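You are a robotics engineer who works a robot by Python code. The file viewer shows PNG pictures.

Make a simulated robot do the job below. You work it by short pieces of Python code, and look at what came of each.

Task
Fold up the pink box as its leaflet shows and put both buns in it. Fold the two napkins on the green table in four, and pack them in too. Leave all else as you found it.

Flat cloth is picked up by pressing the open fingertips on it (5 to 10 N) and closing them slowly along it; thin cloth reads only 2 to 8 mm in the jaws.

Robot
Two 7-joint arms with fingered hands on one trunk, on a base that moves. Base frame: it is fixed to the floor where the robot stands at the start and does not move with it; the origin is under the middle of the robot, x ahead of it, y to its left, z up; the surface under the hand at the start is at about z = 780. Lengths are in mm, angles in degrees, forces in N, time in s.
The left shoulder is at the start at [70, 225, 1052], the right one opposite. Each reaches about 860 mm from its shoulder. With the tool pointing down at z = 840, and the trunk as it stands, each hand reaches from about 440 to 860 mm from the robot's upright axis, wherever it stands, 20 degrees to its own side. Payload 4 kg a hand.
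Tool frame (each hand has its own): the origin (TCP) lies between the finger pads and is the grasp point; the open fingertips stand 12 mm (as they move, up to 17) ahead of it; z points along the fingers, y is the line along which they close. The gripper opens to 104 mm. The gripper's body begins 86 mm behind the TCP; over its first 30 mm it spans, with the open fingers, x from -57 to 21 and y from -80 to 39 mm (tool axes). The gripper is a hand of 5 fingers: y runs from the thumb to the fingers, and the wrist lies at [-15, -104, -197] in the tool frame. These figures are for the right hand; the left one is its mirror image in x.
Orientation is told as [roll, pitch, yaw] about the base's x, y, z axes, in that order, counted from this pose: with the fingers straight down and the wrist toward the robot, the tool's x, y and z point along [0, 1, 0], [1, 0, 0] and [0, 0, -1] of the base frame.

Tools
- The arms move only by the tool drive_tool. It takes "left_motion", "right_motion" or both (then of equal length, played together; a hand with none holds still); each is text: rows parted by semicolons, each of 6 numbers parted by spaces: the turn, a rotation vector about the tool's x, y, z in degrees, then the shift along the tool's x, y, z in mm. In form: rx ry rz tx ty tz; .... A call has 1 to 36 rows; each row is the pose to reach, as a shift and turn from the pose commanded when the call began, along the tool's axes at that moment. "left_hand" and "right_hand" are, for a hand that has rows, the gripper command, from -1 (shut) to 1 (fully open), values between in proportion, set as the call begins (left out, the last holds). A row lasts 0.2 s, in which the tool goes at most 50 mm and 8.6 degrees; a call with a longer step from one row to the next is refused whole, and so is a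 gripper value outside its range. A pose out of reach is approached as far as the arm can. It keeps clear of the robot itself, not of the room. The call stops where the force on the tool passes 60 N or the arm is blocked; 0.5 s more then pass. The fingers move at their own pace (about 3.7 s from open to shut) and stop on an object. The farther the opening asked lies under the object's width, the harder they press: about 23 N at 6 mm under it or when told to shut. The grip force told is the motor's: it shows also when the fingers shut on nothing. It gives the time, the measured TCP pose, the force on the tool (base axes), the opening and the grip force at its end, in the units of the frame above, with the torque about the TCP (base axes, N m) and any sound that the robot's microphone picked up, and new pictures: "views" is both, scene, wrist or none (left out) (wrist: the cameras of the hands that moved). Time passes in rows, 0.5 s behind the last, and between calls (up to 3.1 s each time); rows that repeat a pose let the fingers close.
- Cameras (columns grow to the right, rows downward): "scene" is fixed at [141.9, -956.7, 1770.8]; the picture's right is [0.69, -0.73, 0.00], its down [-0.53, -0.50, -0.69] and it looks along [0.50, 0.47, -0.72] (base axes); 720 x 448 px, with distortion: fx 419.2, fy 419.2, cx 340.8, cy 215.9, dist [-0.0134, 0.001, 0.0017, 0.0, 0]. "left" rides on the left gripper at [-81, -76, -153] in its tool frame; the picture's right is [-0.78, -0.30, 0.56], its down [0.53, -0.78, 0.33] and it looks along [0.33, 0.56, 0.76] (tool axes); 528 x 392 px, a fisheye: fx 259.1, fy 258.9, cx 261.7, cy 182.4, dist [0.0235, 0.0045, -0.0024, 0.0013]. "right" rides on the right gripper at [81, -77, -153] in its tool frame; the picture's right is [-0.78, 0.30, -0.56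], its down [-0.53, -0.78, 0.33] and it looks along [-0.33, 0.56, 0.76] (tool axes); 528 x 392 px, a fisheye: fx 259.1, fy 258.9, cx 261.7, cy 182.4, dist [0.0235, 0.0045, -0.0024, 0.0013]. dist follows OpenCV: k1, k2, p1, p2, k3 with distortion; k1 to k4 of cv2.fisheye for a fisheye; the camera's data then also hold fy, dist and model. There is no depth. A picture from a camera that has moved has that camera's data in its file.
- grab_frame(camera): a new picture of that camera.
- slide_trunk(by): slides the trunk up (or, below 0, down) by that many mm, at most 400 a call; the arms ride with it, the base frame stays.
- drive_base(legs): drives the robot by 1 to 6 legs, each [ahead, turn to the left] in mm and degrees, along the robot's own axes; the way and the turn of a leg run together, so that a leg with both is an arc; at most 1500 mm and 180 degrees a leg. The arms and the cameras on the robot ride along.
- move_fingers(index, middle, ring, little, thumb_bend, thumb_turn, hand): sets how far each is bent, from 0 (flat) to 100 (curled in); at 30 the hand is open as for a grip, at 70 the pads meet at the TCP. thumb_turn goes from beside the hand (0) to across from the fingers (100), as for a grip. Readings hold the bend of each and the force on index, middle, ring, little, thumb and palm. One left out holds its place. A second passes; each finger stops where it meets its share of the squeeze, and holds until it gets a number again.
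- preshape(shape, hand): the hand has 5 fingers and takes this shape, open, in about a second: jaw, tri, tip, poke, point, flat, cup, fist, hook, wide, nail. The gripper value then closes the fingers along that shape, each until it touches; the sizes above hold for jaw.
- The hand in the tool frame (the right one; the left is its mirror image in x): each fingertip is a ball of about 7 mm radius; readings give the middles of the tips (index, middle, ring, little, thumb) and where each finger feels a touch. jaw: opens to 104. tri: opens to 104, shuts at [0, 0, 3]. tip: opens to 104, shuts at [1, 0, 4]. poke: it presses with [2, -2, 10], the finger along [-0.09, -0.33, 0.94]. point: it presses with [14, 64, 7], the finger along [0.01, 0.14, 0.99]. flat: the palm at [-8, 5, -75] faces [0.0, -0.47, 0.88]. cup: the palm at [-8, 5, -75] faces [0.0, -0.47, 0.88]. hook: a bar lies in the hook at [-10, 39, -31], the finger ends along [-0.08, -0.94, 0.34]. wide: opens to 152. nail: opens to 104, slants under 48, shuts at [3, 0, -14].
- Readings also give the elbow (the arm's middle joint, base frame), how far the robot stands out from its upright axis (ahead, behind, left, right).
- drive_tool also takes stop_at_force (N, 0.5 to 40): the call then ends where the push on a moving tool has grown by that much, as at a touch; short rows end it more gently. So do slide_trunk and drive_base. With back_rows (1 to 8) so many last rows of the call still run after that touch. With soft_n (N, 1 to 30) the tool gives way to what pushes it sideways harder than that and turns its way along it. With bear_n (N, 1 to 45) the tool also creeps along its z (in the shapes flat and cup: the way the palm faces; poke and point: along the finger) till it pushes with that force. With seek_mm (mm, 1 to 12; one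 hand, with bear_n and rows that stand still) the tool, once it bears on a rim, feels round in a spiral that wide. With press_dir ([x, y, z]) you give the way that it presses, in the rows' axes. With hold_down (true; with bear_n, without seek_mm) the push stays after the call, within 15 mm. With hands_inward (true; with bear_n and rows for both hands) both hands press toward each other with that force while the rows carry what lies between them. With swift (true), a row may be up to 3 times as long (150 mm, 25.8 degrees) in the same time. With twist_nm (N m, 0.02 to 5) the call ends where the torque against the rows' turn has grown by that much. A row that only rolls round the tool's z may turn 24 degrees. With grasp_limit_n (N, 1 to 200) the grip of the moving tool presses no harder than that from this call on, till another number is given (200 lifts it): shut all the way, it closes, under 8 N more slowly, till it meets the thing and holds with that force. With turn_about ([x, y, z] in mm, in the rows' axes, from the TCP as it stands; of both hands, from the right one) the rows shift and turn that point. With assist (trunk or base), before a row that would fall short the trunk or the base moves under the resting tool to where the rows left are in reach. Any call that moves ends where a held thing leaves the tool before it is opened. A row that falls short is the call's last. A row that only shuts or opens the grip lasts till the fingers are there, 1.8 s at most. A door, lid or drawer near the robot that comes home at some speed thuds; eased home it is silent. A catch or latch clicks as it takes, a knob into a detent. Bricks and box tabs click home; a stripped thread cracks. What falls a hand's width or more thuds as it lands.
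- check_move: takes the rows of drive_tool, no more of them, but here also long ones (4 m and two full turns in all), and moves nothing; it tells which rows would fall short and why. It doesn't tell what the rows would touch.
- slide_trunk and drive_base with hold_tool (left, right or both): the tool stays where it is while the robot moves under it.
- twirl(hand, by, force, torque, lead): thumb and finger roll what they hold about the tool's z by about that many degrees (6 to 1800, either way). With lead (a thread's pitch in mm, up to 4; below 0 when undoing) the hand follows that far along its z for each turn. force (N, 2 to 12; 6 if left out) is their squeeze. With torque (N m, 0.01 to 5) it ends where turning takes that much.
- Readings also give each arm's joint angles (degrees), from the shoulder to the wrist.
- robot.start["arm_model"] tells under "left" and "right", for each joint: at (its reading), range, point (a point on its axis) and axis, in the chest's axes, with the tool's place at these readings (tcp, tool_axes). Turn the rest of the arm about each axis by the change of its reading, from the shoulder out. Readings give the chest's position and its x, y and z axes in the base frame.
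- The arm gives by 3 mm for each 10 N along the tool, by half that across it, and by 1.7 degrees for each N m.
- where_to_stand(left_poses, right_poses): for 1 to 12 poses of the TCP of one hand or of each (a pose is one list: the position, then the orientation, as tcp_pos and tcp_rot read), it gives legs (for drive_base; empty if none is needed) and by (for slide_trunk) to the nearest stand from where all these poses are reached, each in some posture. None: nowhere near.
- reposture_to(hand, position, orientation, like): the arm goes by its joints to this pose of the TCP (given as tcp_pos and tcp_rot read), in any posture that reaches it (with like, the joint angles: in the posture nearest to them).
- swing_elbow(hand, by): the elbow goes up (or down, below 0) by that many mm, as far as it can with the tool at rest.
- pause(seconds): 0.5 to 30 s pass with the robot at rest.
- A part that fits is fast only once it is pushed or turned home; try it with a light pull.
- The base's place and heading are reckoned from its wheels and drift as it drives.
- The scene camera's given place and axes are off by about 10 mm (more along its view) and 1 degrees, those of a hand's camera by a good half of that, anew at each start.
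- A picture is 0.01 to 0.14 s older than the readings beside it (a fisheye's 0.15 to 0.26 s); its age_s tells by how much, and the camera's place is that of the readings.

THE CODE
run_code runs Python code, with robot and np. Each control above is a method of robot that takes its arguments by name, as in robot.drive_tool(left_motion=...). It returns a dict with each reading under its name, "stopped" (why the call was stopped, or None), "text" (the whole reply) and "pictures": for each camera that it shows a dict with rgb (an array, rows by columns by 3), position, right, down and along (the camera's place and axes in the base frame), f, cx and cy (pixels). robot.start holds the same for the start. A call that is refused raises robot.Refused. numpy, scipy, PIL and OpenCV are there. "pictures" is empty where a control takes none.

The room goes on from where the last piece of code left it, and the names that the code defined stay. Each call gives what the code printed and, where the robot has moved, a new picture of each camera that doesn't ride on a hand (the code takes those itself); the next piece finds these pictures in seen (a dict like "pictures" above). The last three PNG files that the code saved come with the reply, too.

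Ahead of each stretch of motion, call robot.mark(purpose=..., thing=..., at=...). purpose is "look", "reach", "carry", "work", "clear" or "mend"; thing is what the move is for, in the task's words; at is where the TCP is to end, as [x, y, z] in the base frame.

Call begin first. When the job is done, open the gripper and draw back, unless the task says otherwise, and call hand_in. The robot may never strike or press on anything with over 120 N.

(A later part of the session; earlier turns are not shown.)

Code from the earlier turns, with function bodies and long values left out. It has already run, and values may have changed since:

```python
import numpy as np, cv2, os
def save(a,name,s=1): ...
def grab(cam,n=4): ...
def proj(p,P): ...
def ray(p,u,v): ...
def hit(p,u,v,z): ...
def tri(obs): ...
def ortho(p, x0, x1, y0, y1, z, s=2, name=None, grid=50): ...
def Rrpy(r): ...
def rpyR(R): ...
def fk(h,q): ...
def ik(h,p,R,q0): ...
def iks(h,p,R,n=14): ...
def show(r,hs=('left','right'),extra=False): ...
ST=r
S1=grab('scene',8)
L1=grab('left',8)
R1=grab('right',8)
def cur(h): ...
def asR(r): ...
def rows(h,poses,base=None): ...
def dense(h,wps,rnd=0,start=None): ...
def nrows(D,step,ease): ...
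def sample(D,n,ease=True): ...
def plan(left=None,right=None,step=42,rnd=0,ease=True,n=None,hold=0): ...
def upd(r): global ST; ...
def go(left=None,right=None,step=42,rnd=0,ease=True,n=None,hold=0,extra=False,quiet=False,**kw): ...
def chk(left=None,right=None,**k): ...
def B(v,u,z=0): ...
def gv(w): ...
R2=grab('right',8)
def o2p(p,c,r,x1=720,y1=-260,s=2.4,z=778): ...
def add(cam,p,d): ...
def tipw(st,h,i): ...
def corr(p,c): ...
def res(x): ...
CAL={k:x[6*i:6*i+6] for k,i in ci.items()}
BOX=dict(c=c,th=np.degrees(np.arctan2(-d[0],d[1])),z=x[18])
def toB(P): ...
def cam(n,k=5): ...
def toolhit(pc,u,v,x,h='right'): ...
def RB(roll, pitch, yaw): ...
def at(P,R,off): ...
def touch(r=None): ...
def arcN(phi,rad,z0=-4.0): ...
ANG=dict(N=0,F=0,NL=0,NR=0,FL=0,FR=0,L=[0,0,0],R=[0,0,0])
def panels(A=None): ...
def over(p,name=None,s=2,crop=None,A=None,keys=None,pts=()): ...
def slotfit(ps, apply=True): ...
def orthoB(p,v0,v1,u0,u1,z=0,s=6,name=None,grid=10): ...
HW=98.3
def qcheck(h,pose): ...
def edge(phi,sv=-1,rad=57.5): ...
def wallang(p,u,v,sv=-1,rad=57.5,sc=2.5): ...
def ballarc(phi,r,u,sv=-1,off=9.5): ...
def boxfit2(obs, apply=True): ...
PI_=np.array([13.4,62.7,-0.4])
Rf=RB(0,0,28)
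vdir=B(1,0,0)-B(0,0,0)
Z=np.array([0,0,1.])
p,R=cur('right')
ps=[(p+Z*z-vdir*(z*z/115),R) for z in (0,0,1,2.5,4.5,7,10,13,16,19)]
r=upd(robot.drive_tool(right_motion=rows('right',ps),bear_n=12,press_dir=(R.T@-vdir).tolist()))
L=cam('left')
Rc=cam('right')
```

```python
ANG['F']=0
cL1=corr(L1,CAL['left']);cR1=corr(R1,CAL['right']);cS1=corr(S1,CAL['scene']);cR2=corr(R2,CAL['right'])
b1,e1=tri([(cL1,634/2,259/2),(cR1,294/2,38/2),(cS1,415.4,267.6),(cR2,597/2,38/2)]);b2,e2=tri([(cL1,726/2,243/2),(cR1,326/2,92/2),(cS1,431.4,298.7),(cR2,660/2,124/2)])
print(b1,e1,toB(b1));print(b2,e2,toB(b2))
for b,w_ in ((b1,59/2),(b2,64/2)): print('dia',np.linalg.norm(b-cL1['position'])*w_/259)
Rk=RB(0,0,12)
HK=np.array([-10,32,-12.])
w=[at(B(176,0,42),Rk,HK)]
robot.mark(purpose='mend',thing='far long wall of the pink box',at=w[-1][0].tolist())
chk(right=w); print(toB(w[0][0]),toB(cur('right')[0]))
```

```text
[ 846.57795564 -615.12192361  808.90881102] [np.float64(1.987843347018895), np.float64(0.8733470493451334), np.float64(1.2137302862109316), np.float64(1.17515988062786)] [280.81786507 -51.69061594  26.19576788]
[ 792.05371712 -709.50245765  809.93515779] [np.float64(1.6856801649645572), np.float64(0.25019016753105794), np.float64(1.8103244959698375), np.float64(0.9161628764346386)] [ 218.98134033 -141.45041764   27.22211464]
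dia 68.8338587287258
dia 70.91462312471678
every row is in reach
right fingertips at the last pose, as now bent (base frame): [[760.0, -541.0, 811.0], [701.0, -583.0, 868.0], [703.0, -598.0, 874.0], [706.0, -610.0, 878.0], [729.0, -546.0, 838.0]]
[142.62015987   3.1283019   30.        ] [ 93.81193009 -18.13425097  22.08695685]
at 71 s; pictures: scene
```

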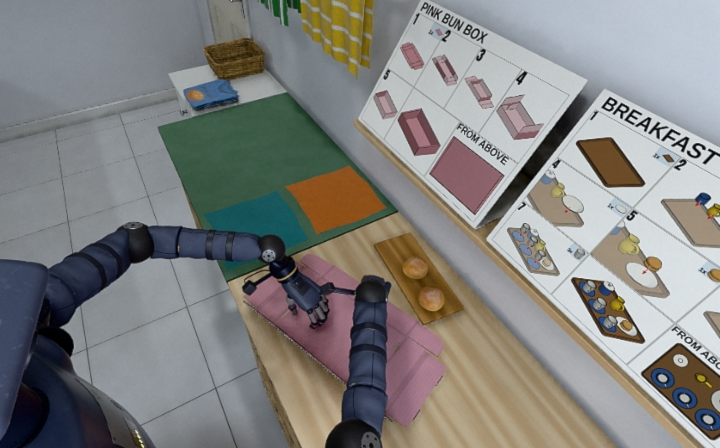

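```python
r=upd(robot.preshape(shape='hook',hand='right')); show(r,['right'],True)
L=cam('left');Rc=cam('right');save(L['rgb'],'l.png',2.5);save(Rc['rgb'],'r.png',2.5)
```

```text
t 72.3 stopped: None
  right [657.5, -596.6, 804.4] [0.1, -0.1, 32.6] F [1.1, 1.0, -1.8] w 40.1 gf 0.2 ff [0.0, 0.0, 0.0, 0.1, 0.0, 0.1]
    tips [[7.9, 35.0, -14.7], [-11.3, 39.1, -8.5], [-28.7, 32.4, -15.3], [-49.0, 25.2, -27.8], [49.0, 49.6, -43.4]] bend [57.0, 50.0, 56.0, 62.0, 35.0, 14.0] q [59.8, 9.4, -62.0, 55.5, 48.8, -52.9, 7.7] elb [328.0, -847.0, 1014.0]
at 72 s; pictures: scene, l.png, r.png
```

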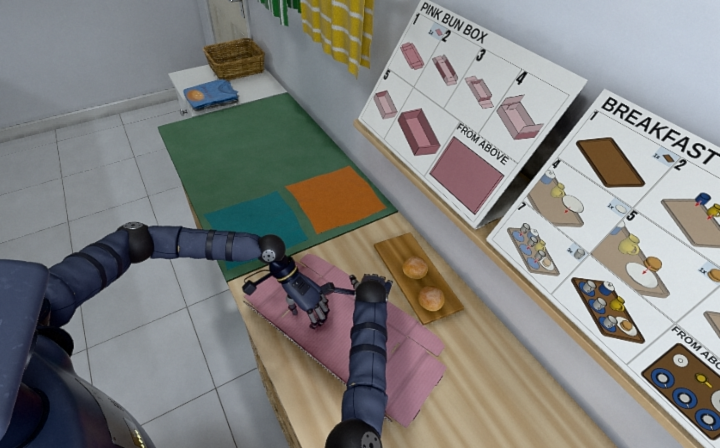

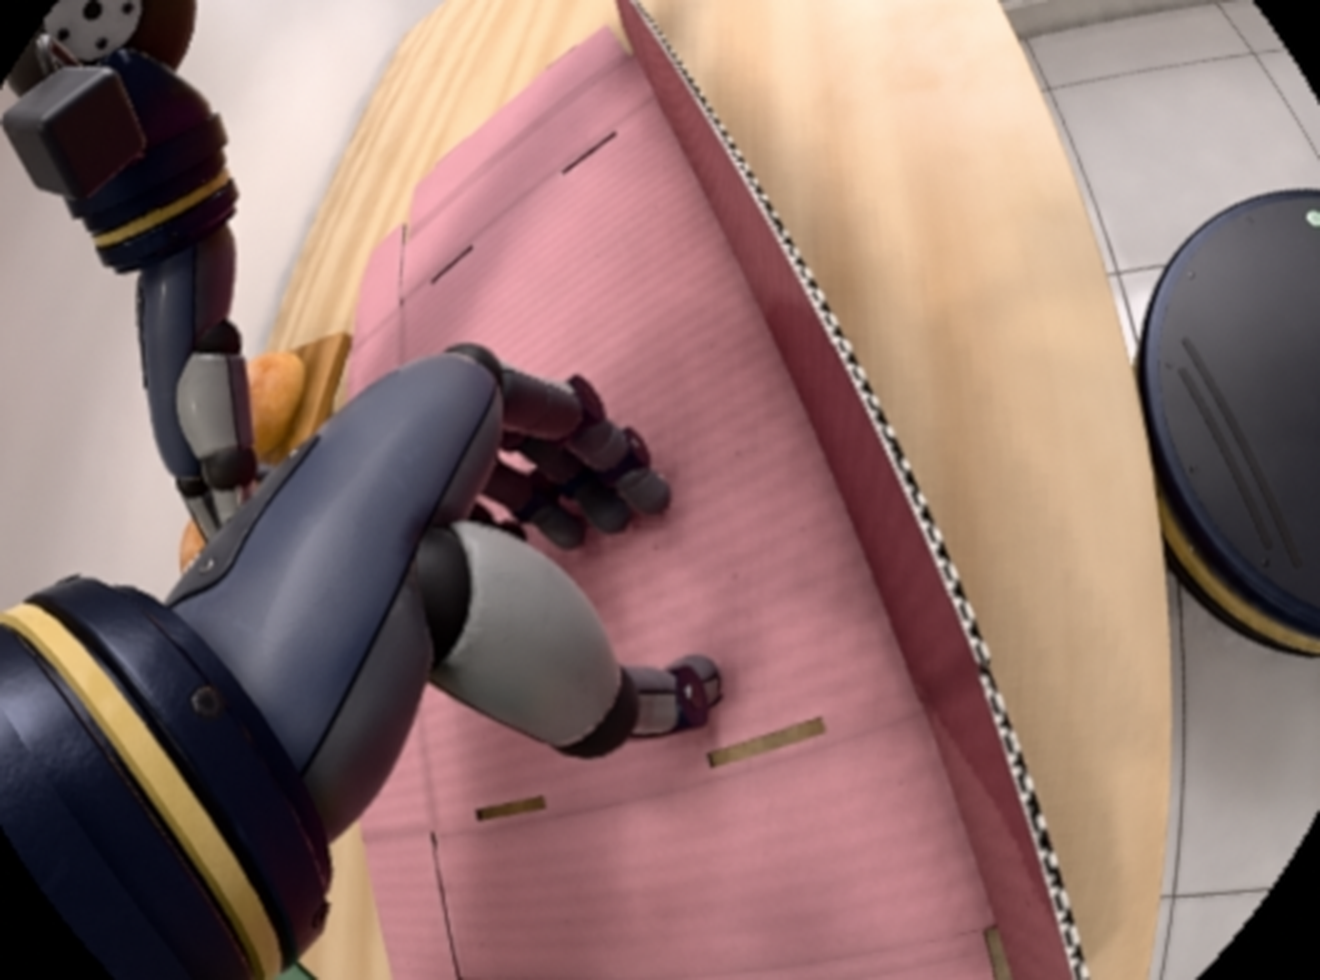

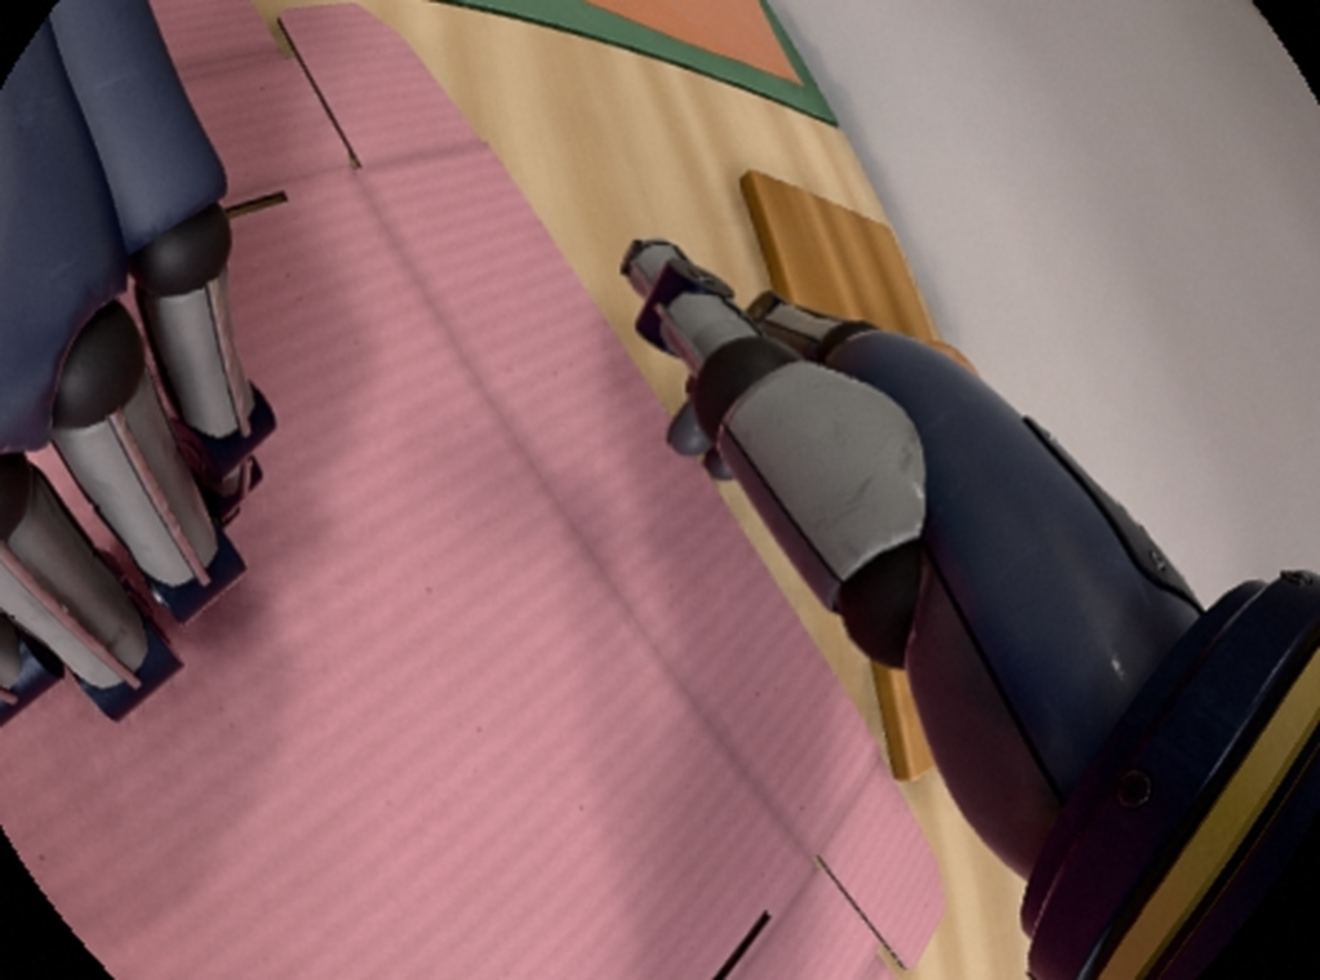

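```python
HI=np.array([7.9,35.,-14.7]); Rk=RB(8,0,26)
def tipsB(h,pose): return np.round([toB(pose[0]+pose[1]@np.array(t)) for t in ST[h+'_fingertips']],1)
wr=[at(B(160,12,34),Rk,HI),at(B(170,12,18),Rk,HI)]
print(tipsB('right',wr[-1]))
Rl=RB(0,0,-86); LI=np.array([-6.5,31.,3.5])
def inner(phi,r,u,off=8.):
    a=np.radians(phi); return B(-(HW+r*np.cos(a)-off*np.sin(a)),u,r*np.sin(a)+off*np.cos(a))
wl=[at(B(-50,54,22),Rl,LI),at(B(-85,54,48),Rl,LI),at(inner(73,50,54),Rl,LI)]
print(tipsB('left',wl[-1]))
chk(left=wl,right=wr,step=25,rnd=3)
```

```text
[[170.   12.   18. ]
 [181.6  -2.5   9.2]
 [183.6 -21.8  13.5]
 [186.7 -44.6  23.1]
 [167.   51.4  52.1]]
[[-105.4   55.6   51.3]
 [ -88.9   54.6   50.4]
 [ -71.4   53.8   53.9]
 [ -55.6   53.2   65.1]
 [-101.4  117.4   51.2]]
right hand would fall short: row 4 (row 4: the arm is stretched; short by 3.0 mm and 0.0 degrees; the last pose is in reach with the trunk moved by -50.0 mm; with assist the robot looks for a place from which the rows are in reach)
left fingertips at the last pose, as now bent (base frame): [[451.0, -535.0, 817.0], [467.0, -535.0, 817.0], [484.0, -535.0, 820.0], [500.0, -535.0, 831.0], [449.0, -474.0, 818.0]]
right fingertips at the last pose, as now bent (base frame): [[731.0, -561.0, 800.0], [744.0, -574.0, 791.0], [747.0, -593.0, 795.0], [752.0, -615.0, 805.0], [725.0, -522.0, 834.0]]
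at 72 s; pictures: scene
```

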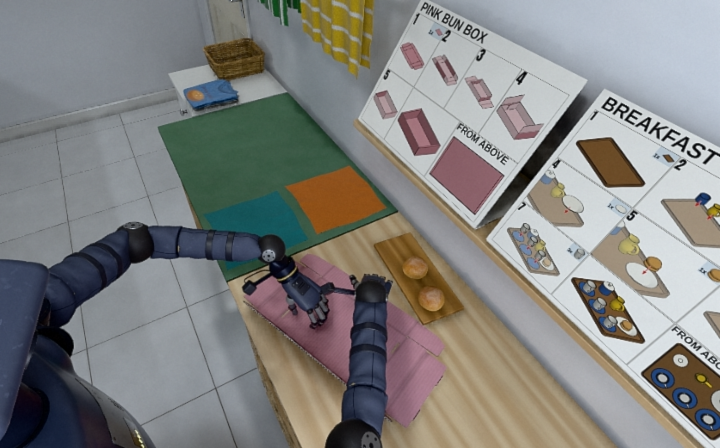

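```python
Rk=RB(8,-5,22)
wr=[at(B(158,5,34),Rk,HI),at(B(168,0,18),Rk,HI)]
print(tipsB('right',wr[-1]))
c=robot.check_move(**plan(left=wl,right=wr,step=25,rnd=3))['text']; print(c)
if 'every row is in reach' in c:
    robot.mark(purpose='reach',thing='near and far long walls of the pink box',at=wl[-1][0].tolist())
    r=go(left=wl,right=wr,step=25,rnd=3)
    wl=[at(inner(a,50-(70-a)*.1,54),Rl,LI) for a in range(68,39,-4)]
    robot.mark(purpose='work',thing='pink box (tip it to raise the far wall off the table)',at=wl[-1][0].tolist())
    r=go(left=wl,step=6,extra=True); touch()
    L=cam('left');Rc=cam('right');ANG['N']=40;over(L,'l.png',2.5);over(Rc,'r.png',2.5)
```

```text
[[168.    0.   18. ]
 [179.3 -15.    9.6]
 [179.6 -34.5  13.3]
 [180.3 -57.8  22.2]
 [165.   38.4  53.3]]
every row is in reach
left fingertips at the last pose, as now bent (base frame): [[451.0, -535.0, 817.0], [467.0, -535.0, 817.0], [484.0, -535.0, 820.0], [500.0, -535.0, 831.0], [449.0, -474.0, 818.0]]
right fingertips at the last pose, as now bent (base frame): [[730.0, -573.0, 800.0], [742.0, -587.0, 791.0], [744.0, -606.0, 795.0], [746.0, -629.0, 804.0], [725.0, -535.0, 835.0]]
t 74.1 stopped: None
  left [453.0, -505.6, 820.2] [-0.2, 1.2, -81.7] F [1.1, -1.9, 1.5] w 49.6 gf 0.1 ff [0.0, 0.0, 0.1, 0.0, 0.0, 0.1]
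  right [705.2, -591.9, 780.0] [8.1, -4.8, 26.5] F [0.2, 1.0, -0.2] w 40.1 gf 0.1 ff [0.1, 0.0, 0.0, 0.1, 0.0, 0.0]
  > left joints allow a turn about the tool's z of: [150.0, -180.0]
  > right joints allow a turn about the tool's z of: [60.0, 0.0]
t 76.4 stopped: None
  left [431.0, -511.1, 822.5] [0.0, 0.0, -81.7] F [1.5, -2.0, 2.9] w 50.3 gf 0.1 ff [0.7, 0.0, 0.0, 0.1, 0.1, 0.0]
    tips [[-6.0, 32.3, 4.2], [11.7, 31.7, 3.1], [27.3, 33.6, -0.2], [43.0, 35.3, -11.4], [-0.3, -32.6, 2.4]] bend [51.0, 51.0, 50.0, 51.0, 51.0, 100.0] q [58.2, 43.3, -76.1, 105.0, 82.3, -53.8, -28.0] elb [258.0, -149.0, 1042.0]
  > left joints allow a turn about the tool's z of: [160.0, -110.0]
['left_touch: [[-9.7, 33.8, 12.1], -, -, -, -]']
at 76 s; pictures: scene, l.png, r.png
```

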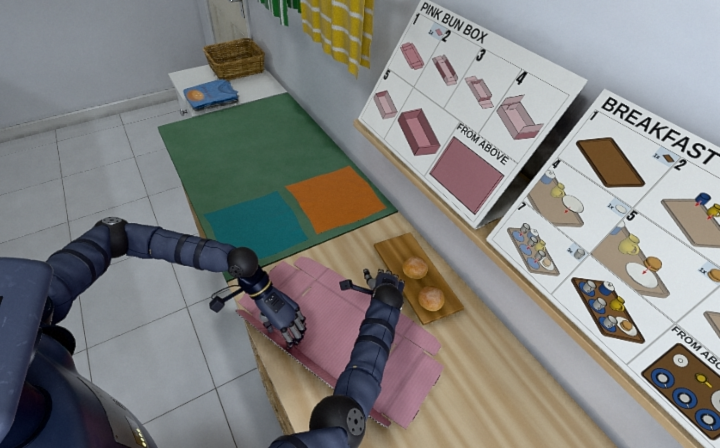

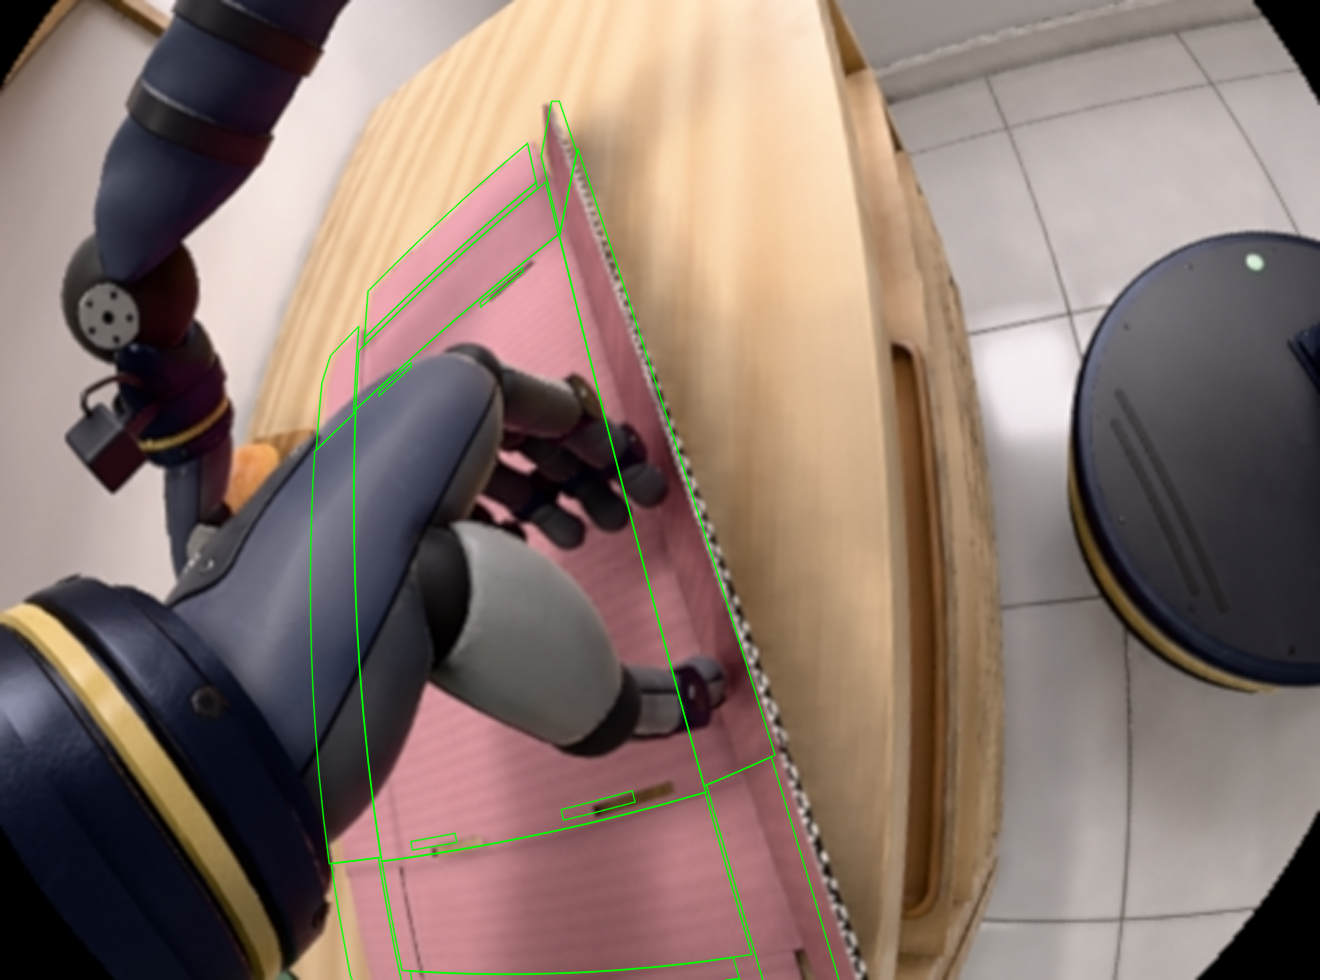

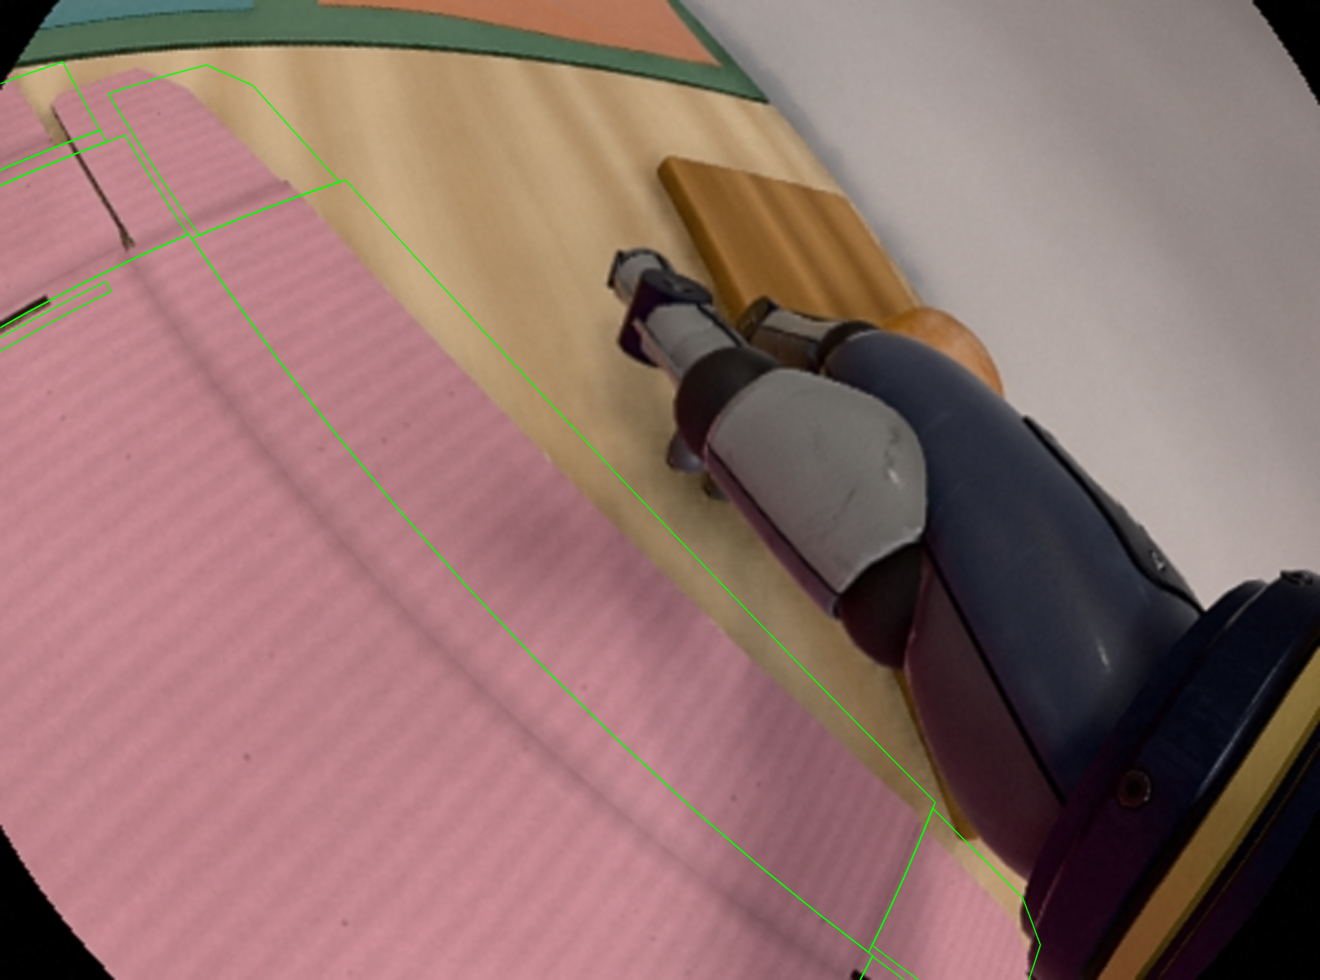

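```python
boxfit2([(L,634,799,(-51.3,141.85)),(L,456,848,(51.3,141.85)),(L,511,281,(-51.3,-141.85)),(Rc,287,181,(155.5,146.5)),(Rc,128,243,(98.5,147))])
slotfit([L,Rc]); print(wallang(L,700,505),wallang(L,760,690))
ANG['N']=60;over(L,'l.png',2.5);over(Rc,'r.png',2.5)
```

```text
[ 549.3 -583.6] 6.36 [ 0.2  0.4 -0.7 -0.1 -0.1 -0.4  0.3  1.   0.3 -0.9]
2 slots [ 550.4 -584.2] 6.24 [ 0.  -0.2 -0.   0.2]
[52.4, -96.5] [53.9, -99.0]
at 76 s; pictures: l.png, r.png
```

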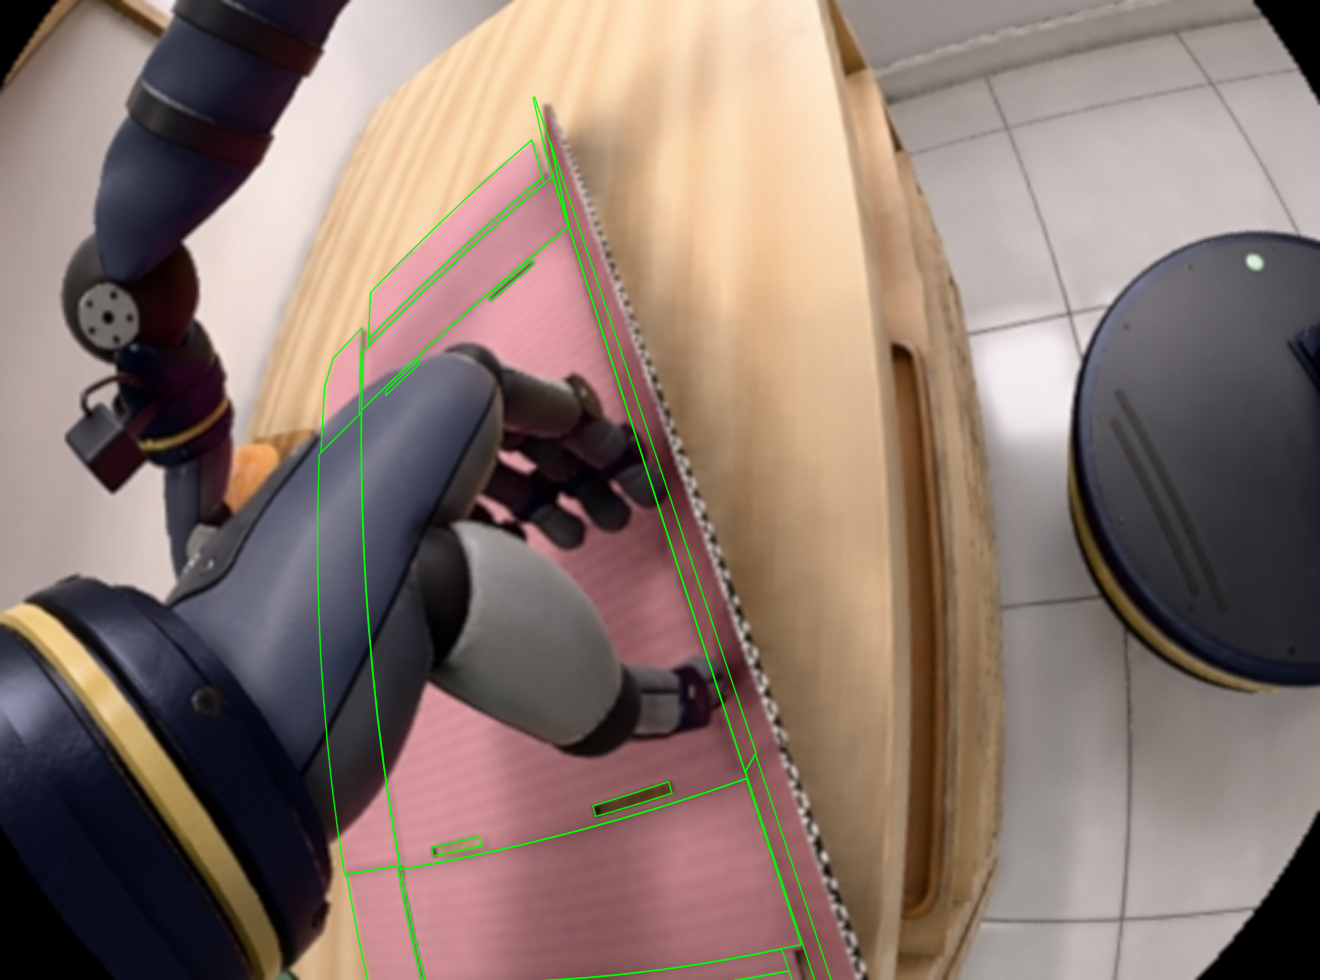

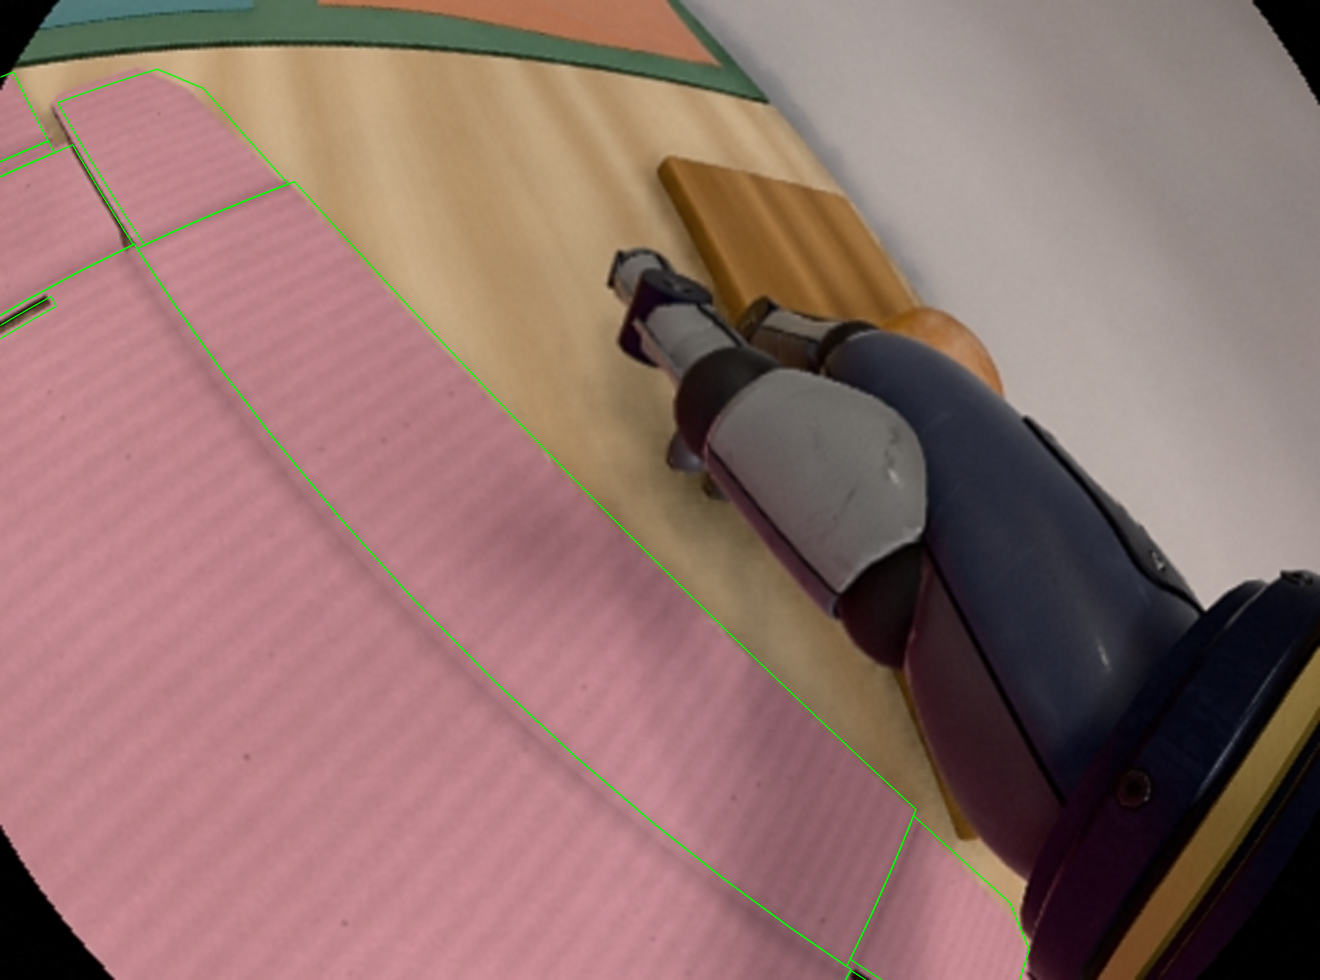

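```python
p,R=cur('left'); tb=toB(tipw(ST,'left',0)); print(tb)
wl=[(p+inner(a,38.6-(53-a)*.16,0,9)-inner(53,38.6,0,9),R) for a in range(50,28,-3)]
robot.mark(purpose='work',thing='pink box (tip it to raise the far wall off the table)',at=wl[-1][0].tolist())
r=go(left=wl,step=5,extra=True); touch(); print(toB(tipw(ST,'left',0)))
L=cam('left');Rc=cam('right');ANG['N']=29;over(L,'l.png',2.5);over(Rc,'r.png',2.5)
```

```text
[-115.61330154   53.1517959    35.58695685]
t 77.5 stopped: None
  left [421.4, -511.9, 811.4] [0.0, -0.1, -81.2] F [2.8, -1.1, 3.1] w 49.6 gf 0.2 ff [1.4, 0.0, 0.0, 0.1, 0.1, 0.1]
    tips [[-5.8, 32.1, 5.2], [11.7, 31.7, 3.1], [27.3, 33.6, -0.2], [43.0, 35.3, -11.4], [-0.3, -32.6, 2.4]] bend [50.0, 51.0, 50.0, 51.0, 51.0, 100.0] q [57.6, 44.0, -78.1, 106.3, 80.4, -51.4, -26.4] elb [254.0, -146.0, 1040.0]
  > left joints allow a turn about the tool's z of: [160.0, -110.0]
['left_touch: [[-9.4, 34.4, 13.2], -, -, -, -]']
[-124.76834804   53.55896986   23.54298982]
at 77 s; pictures: scene, l.png, r.png
```

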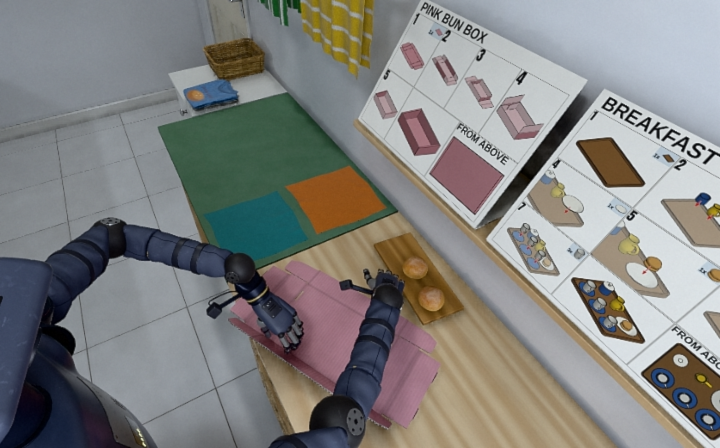

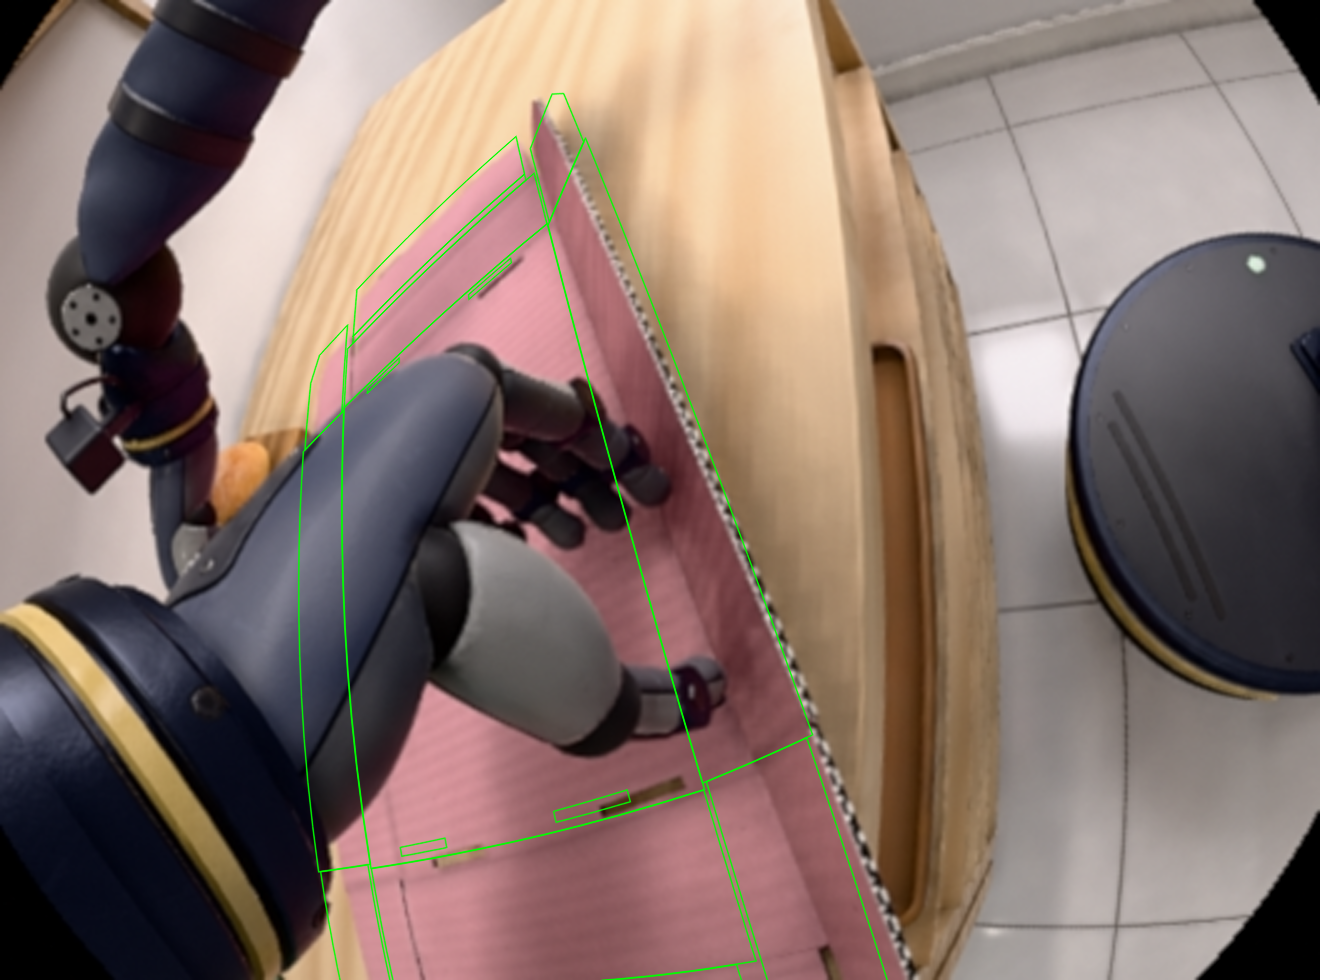

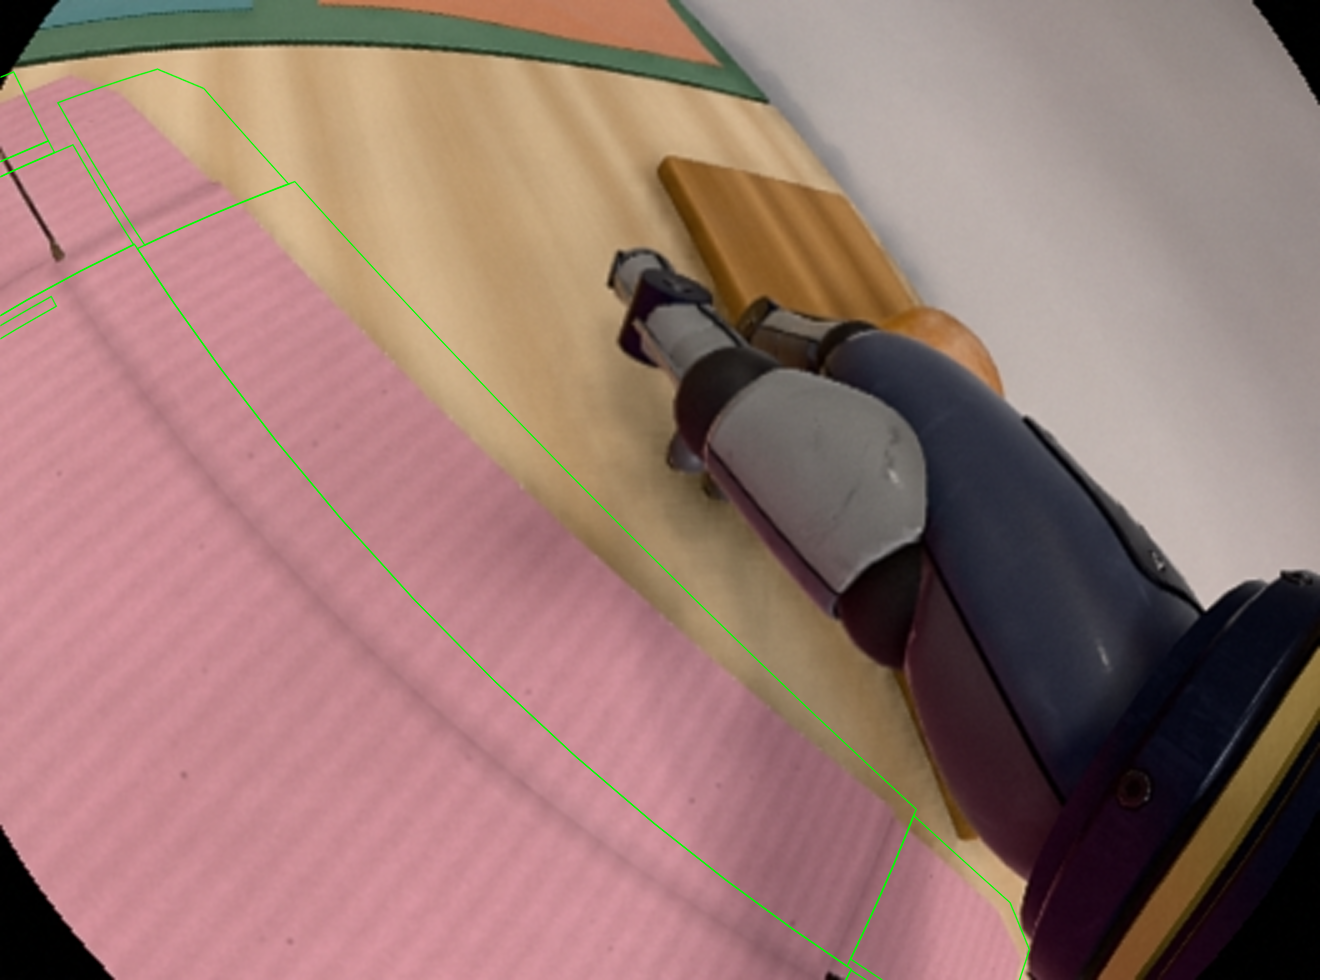

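```python
boxfit2([(L,642,796,(-51.3,141.85)),(L,457,855,(51.3,141.85)),(L,501,276,(-51.3,-141.85)),(Rc,219,183,(155.5,146.5)),(Rc,60,258,(98.5,147))])
print(wallang(L,720,500),wallang(L,805,700))
# table edge in world (measured earlier in the box frame of that time)
_b=dict(BOX); BOX.update(c=np.array([551.2,-583.2]),th=3.28); TE=[B(-156,139)[:2],B(-180,74)[:2]]; BOX.update(_b)
tn=np.array([-(TE[1]-TE[0])[1],(TE[1]-TE[0])[0]]);tn/=np.linalg.norm(tn)
def inside(P): return round(float((np.asarray(P)[:2]-TE[0])@tn),1)
print(tn,[inside(B(*q)) for q in [(-98,147),(-92,270),(-98,206),(-98,-147)]])
def wallpt(phi,r,u,sv=-1): a=np.radians(phi); return B(sv*(HW+r*np.cos(a)),u,r*np.sin(a)-1)
Rp=RB(0,-14,0); PC=np.array([0,0,3.5])
p,R=cur('left')
wl=[(p+B(22,0,22)-B(0,0,0),R),(p+B(26,-5,60)-B(0,0,0),R),at(B(-120,25,88),RB(0,-12,-8),PC),at(wallpt(69,72,20),Rp,PC)]
chk(left=wl,rnd=4,step=40); qcheck('left',at(wallpt(35,46,20),RB(0,-30,0),PC))
```

```text
[ 533.7 -580.7] 8.72 [ 0.7  1.4  1.5  1.  -0.6 -3.5 -0.7  0.8 -0.9  0.2]
[52.4, -90.7] [51.9, -89.8]
[ 0.95637771 -0.29213298] [24.9, -23.0, -0.7, 152.5]
every row is in reach
left fingertips at the last pose, as now bent (base frame): [[439.0, -581.0, 855.0], [436.0, -564.0, 857.0], [434.0, -549.0, 860.0], [431.0, -533.0, 872.0], [376.0, -585.0, 841.0]]
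[  26.   16.  -82.  116.  -40. -101.   82.] 0.0 [ 185. -289.  883.]
at 77 s; pictures: scene
```

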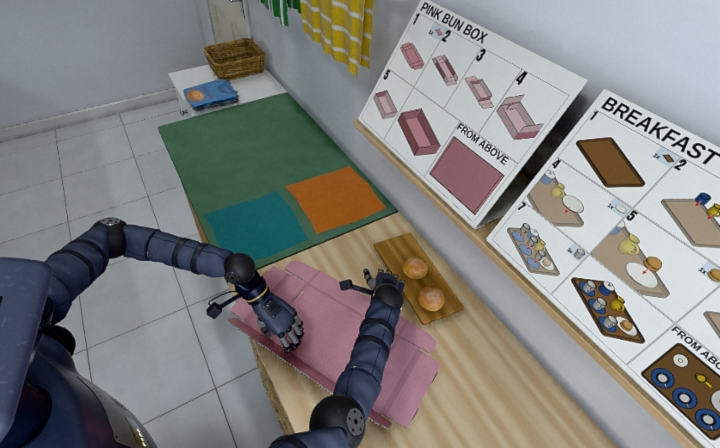

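```python
robot.mark(purpose='mend',thing='near long wall of the pink box (pinch it)',at=at(wallpt(69,46,20),Rp,PC)[0].tolist())
r=go(left=wl,rnd=4,step=40,left_hand=gv(30),extra=True)
L=cam('left');Rc=cam('right');ANG['N']=68;slotfit([L,Rc]);over(L,'l.png',2.5);over(Rc,'r.png',2.5)
```

```text
t 81.7 stopped: None
  left [406.3, -580.2, 851.8] [0.1, -14.1, 8.5] F [1.2, -2.3, 3.1] w 29.6 gf 0.0 ff [0.0, 0.0, 0.0, 0.0, 0.0, 0.1]
    tips [[-5.9, 22.1, 3.8], [10.9, 21.9, 4.4], [27.2, 22.9, 0.1], [43.2, 24.2, -12.3], [0.6, -22.7, 3.0]] bend [59.0, 59.0, 58.0, 58.0, 59.0, 100.0] q [42.2, 16.0, -78.7, 121.3, -7.0, -110.4, 82.7] elb [259.0, -288.0, 935.0]
  > left joints allow a turn about the tool's z of: [290.0, -30.0]
2 slots [ 535.4 -582.3] 9.79 [-0.5 -0.1  0.5  0.1]
at 82 s; pictures: scene, l.png, r.png
```

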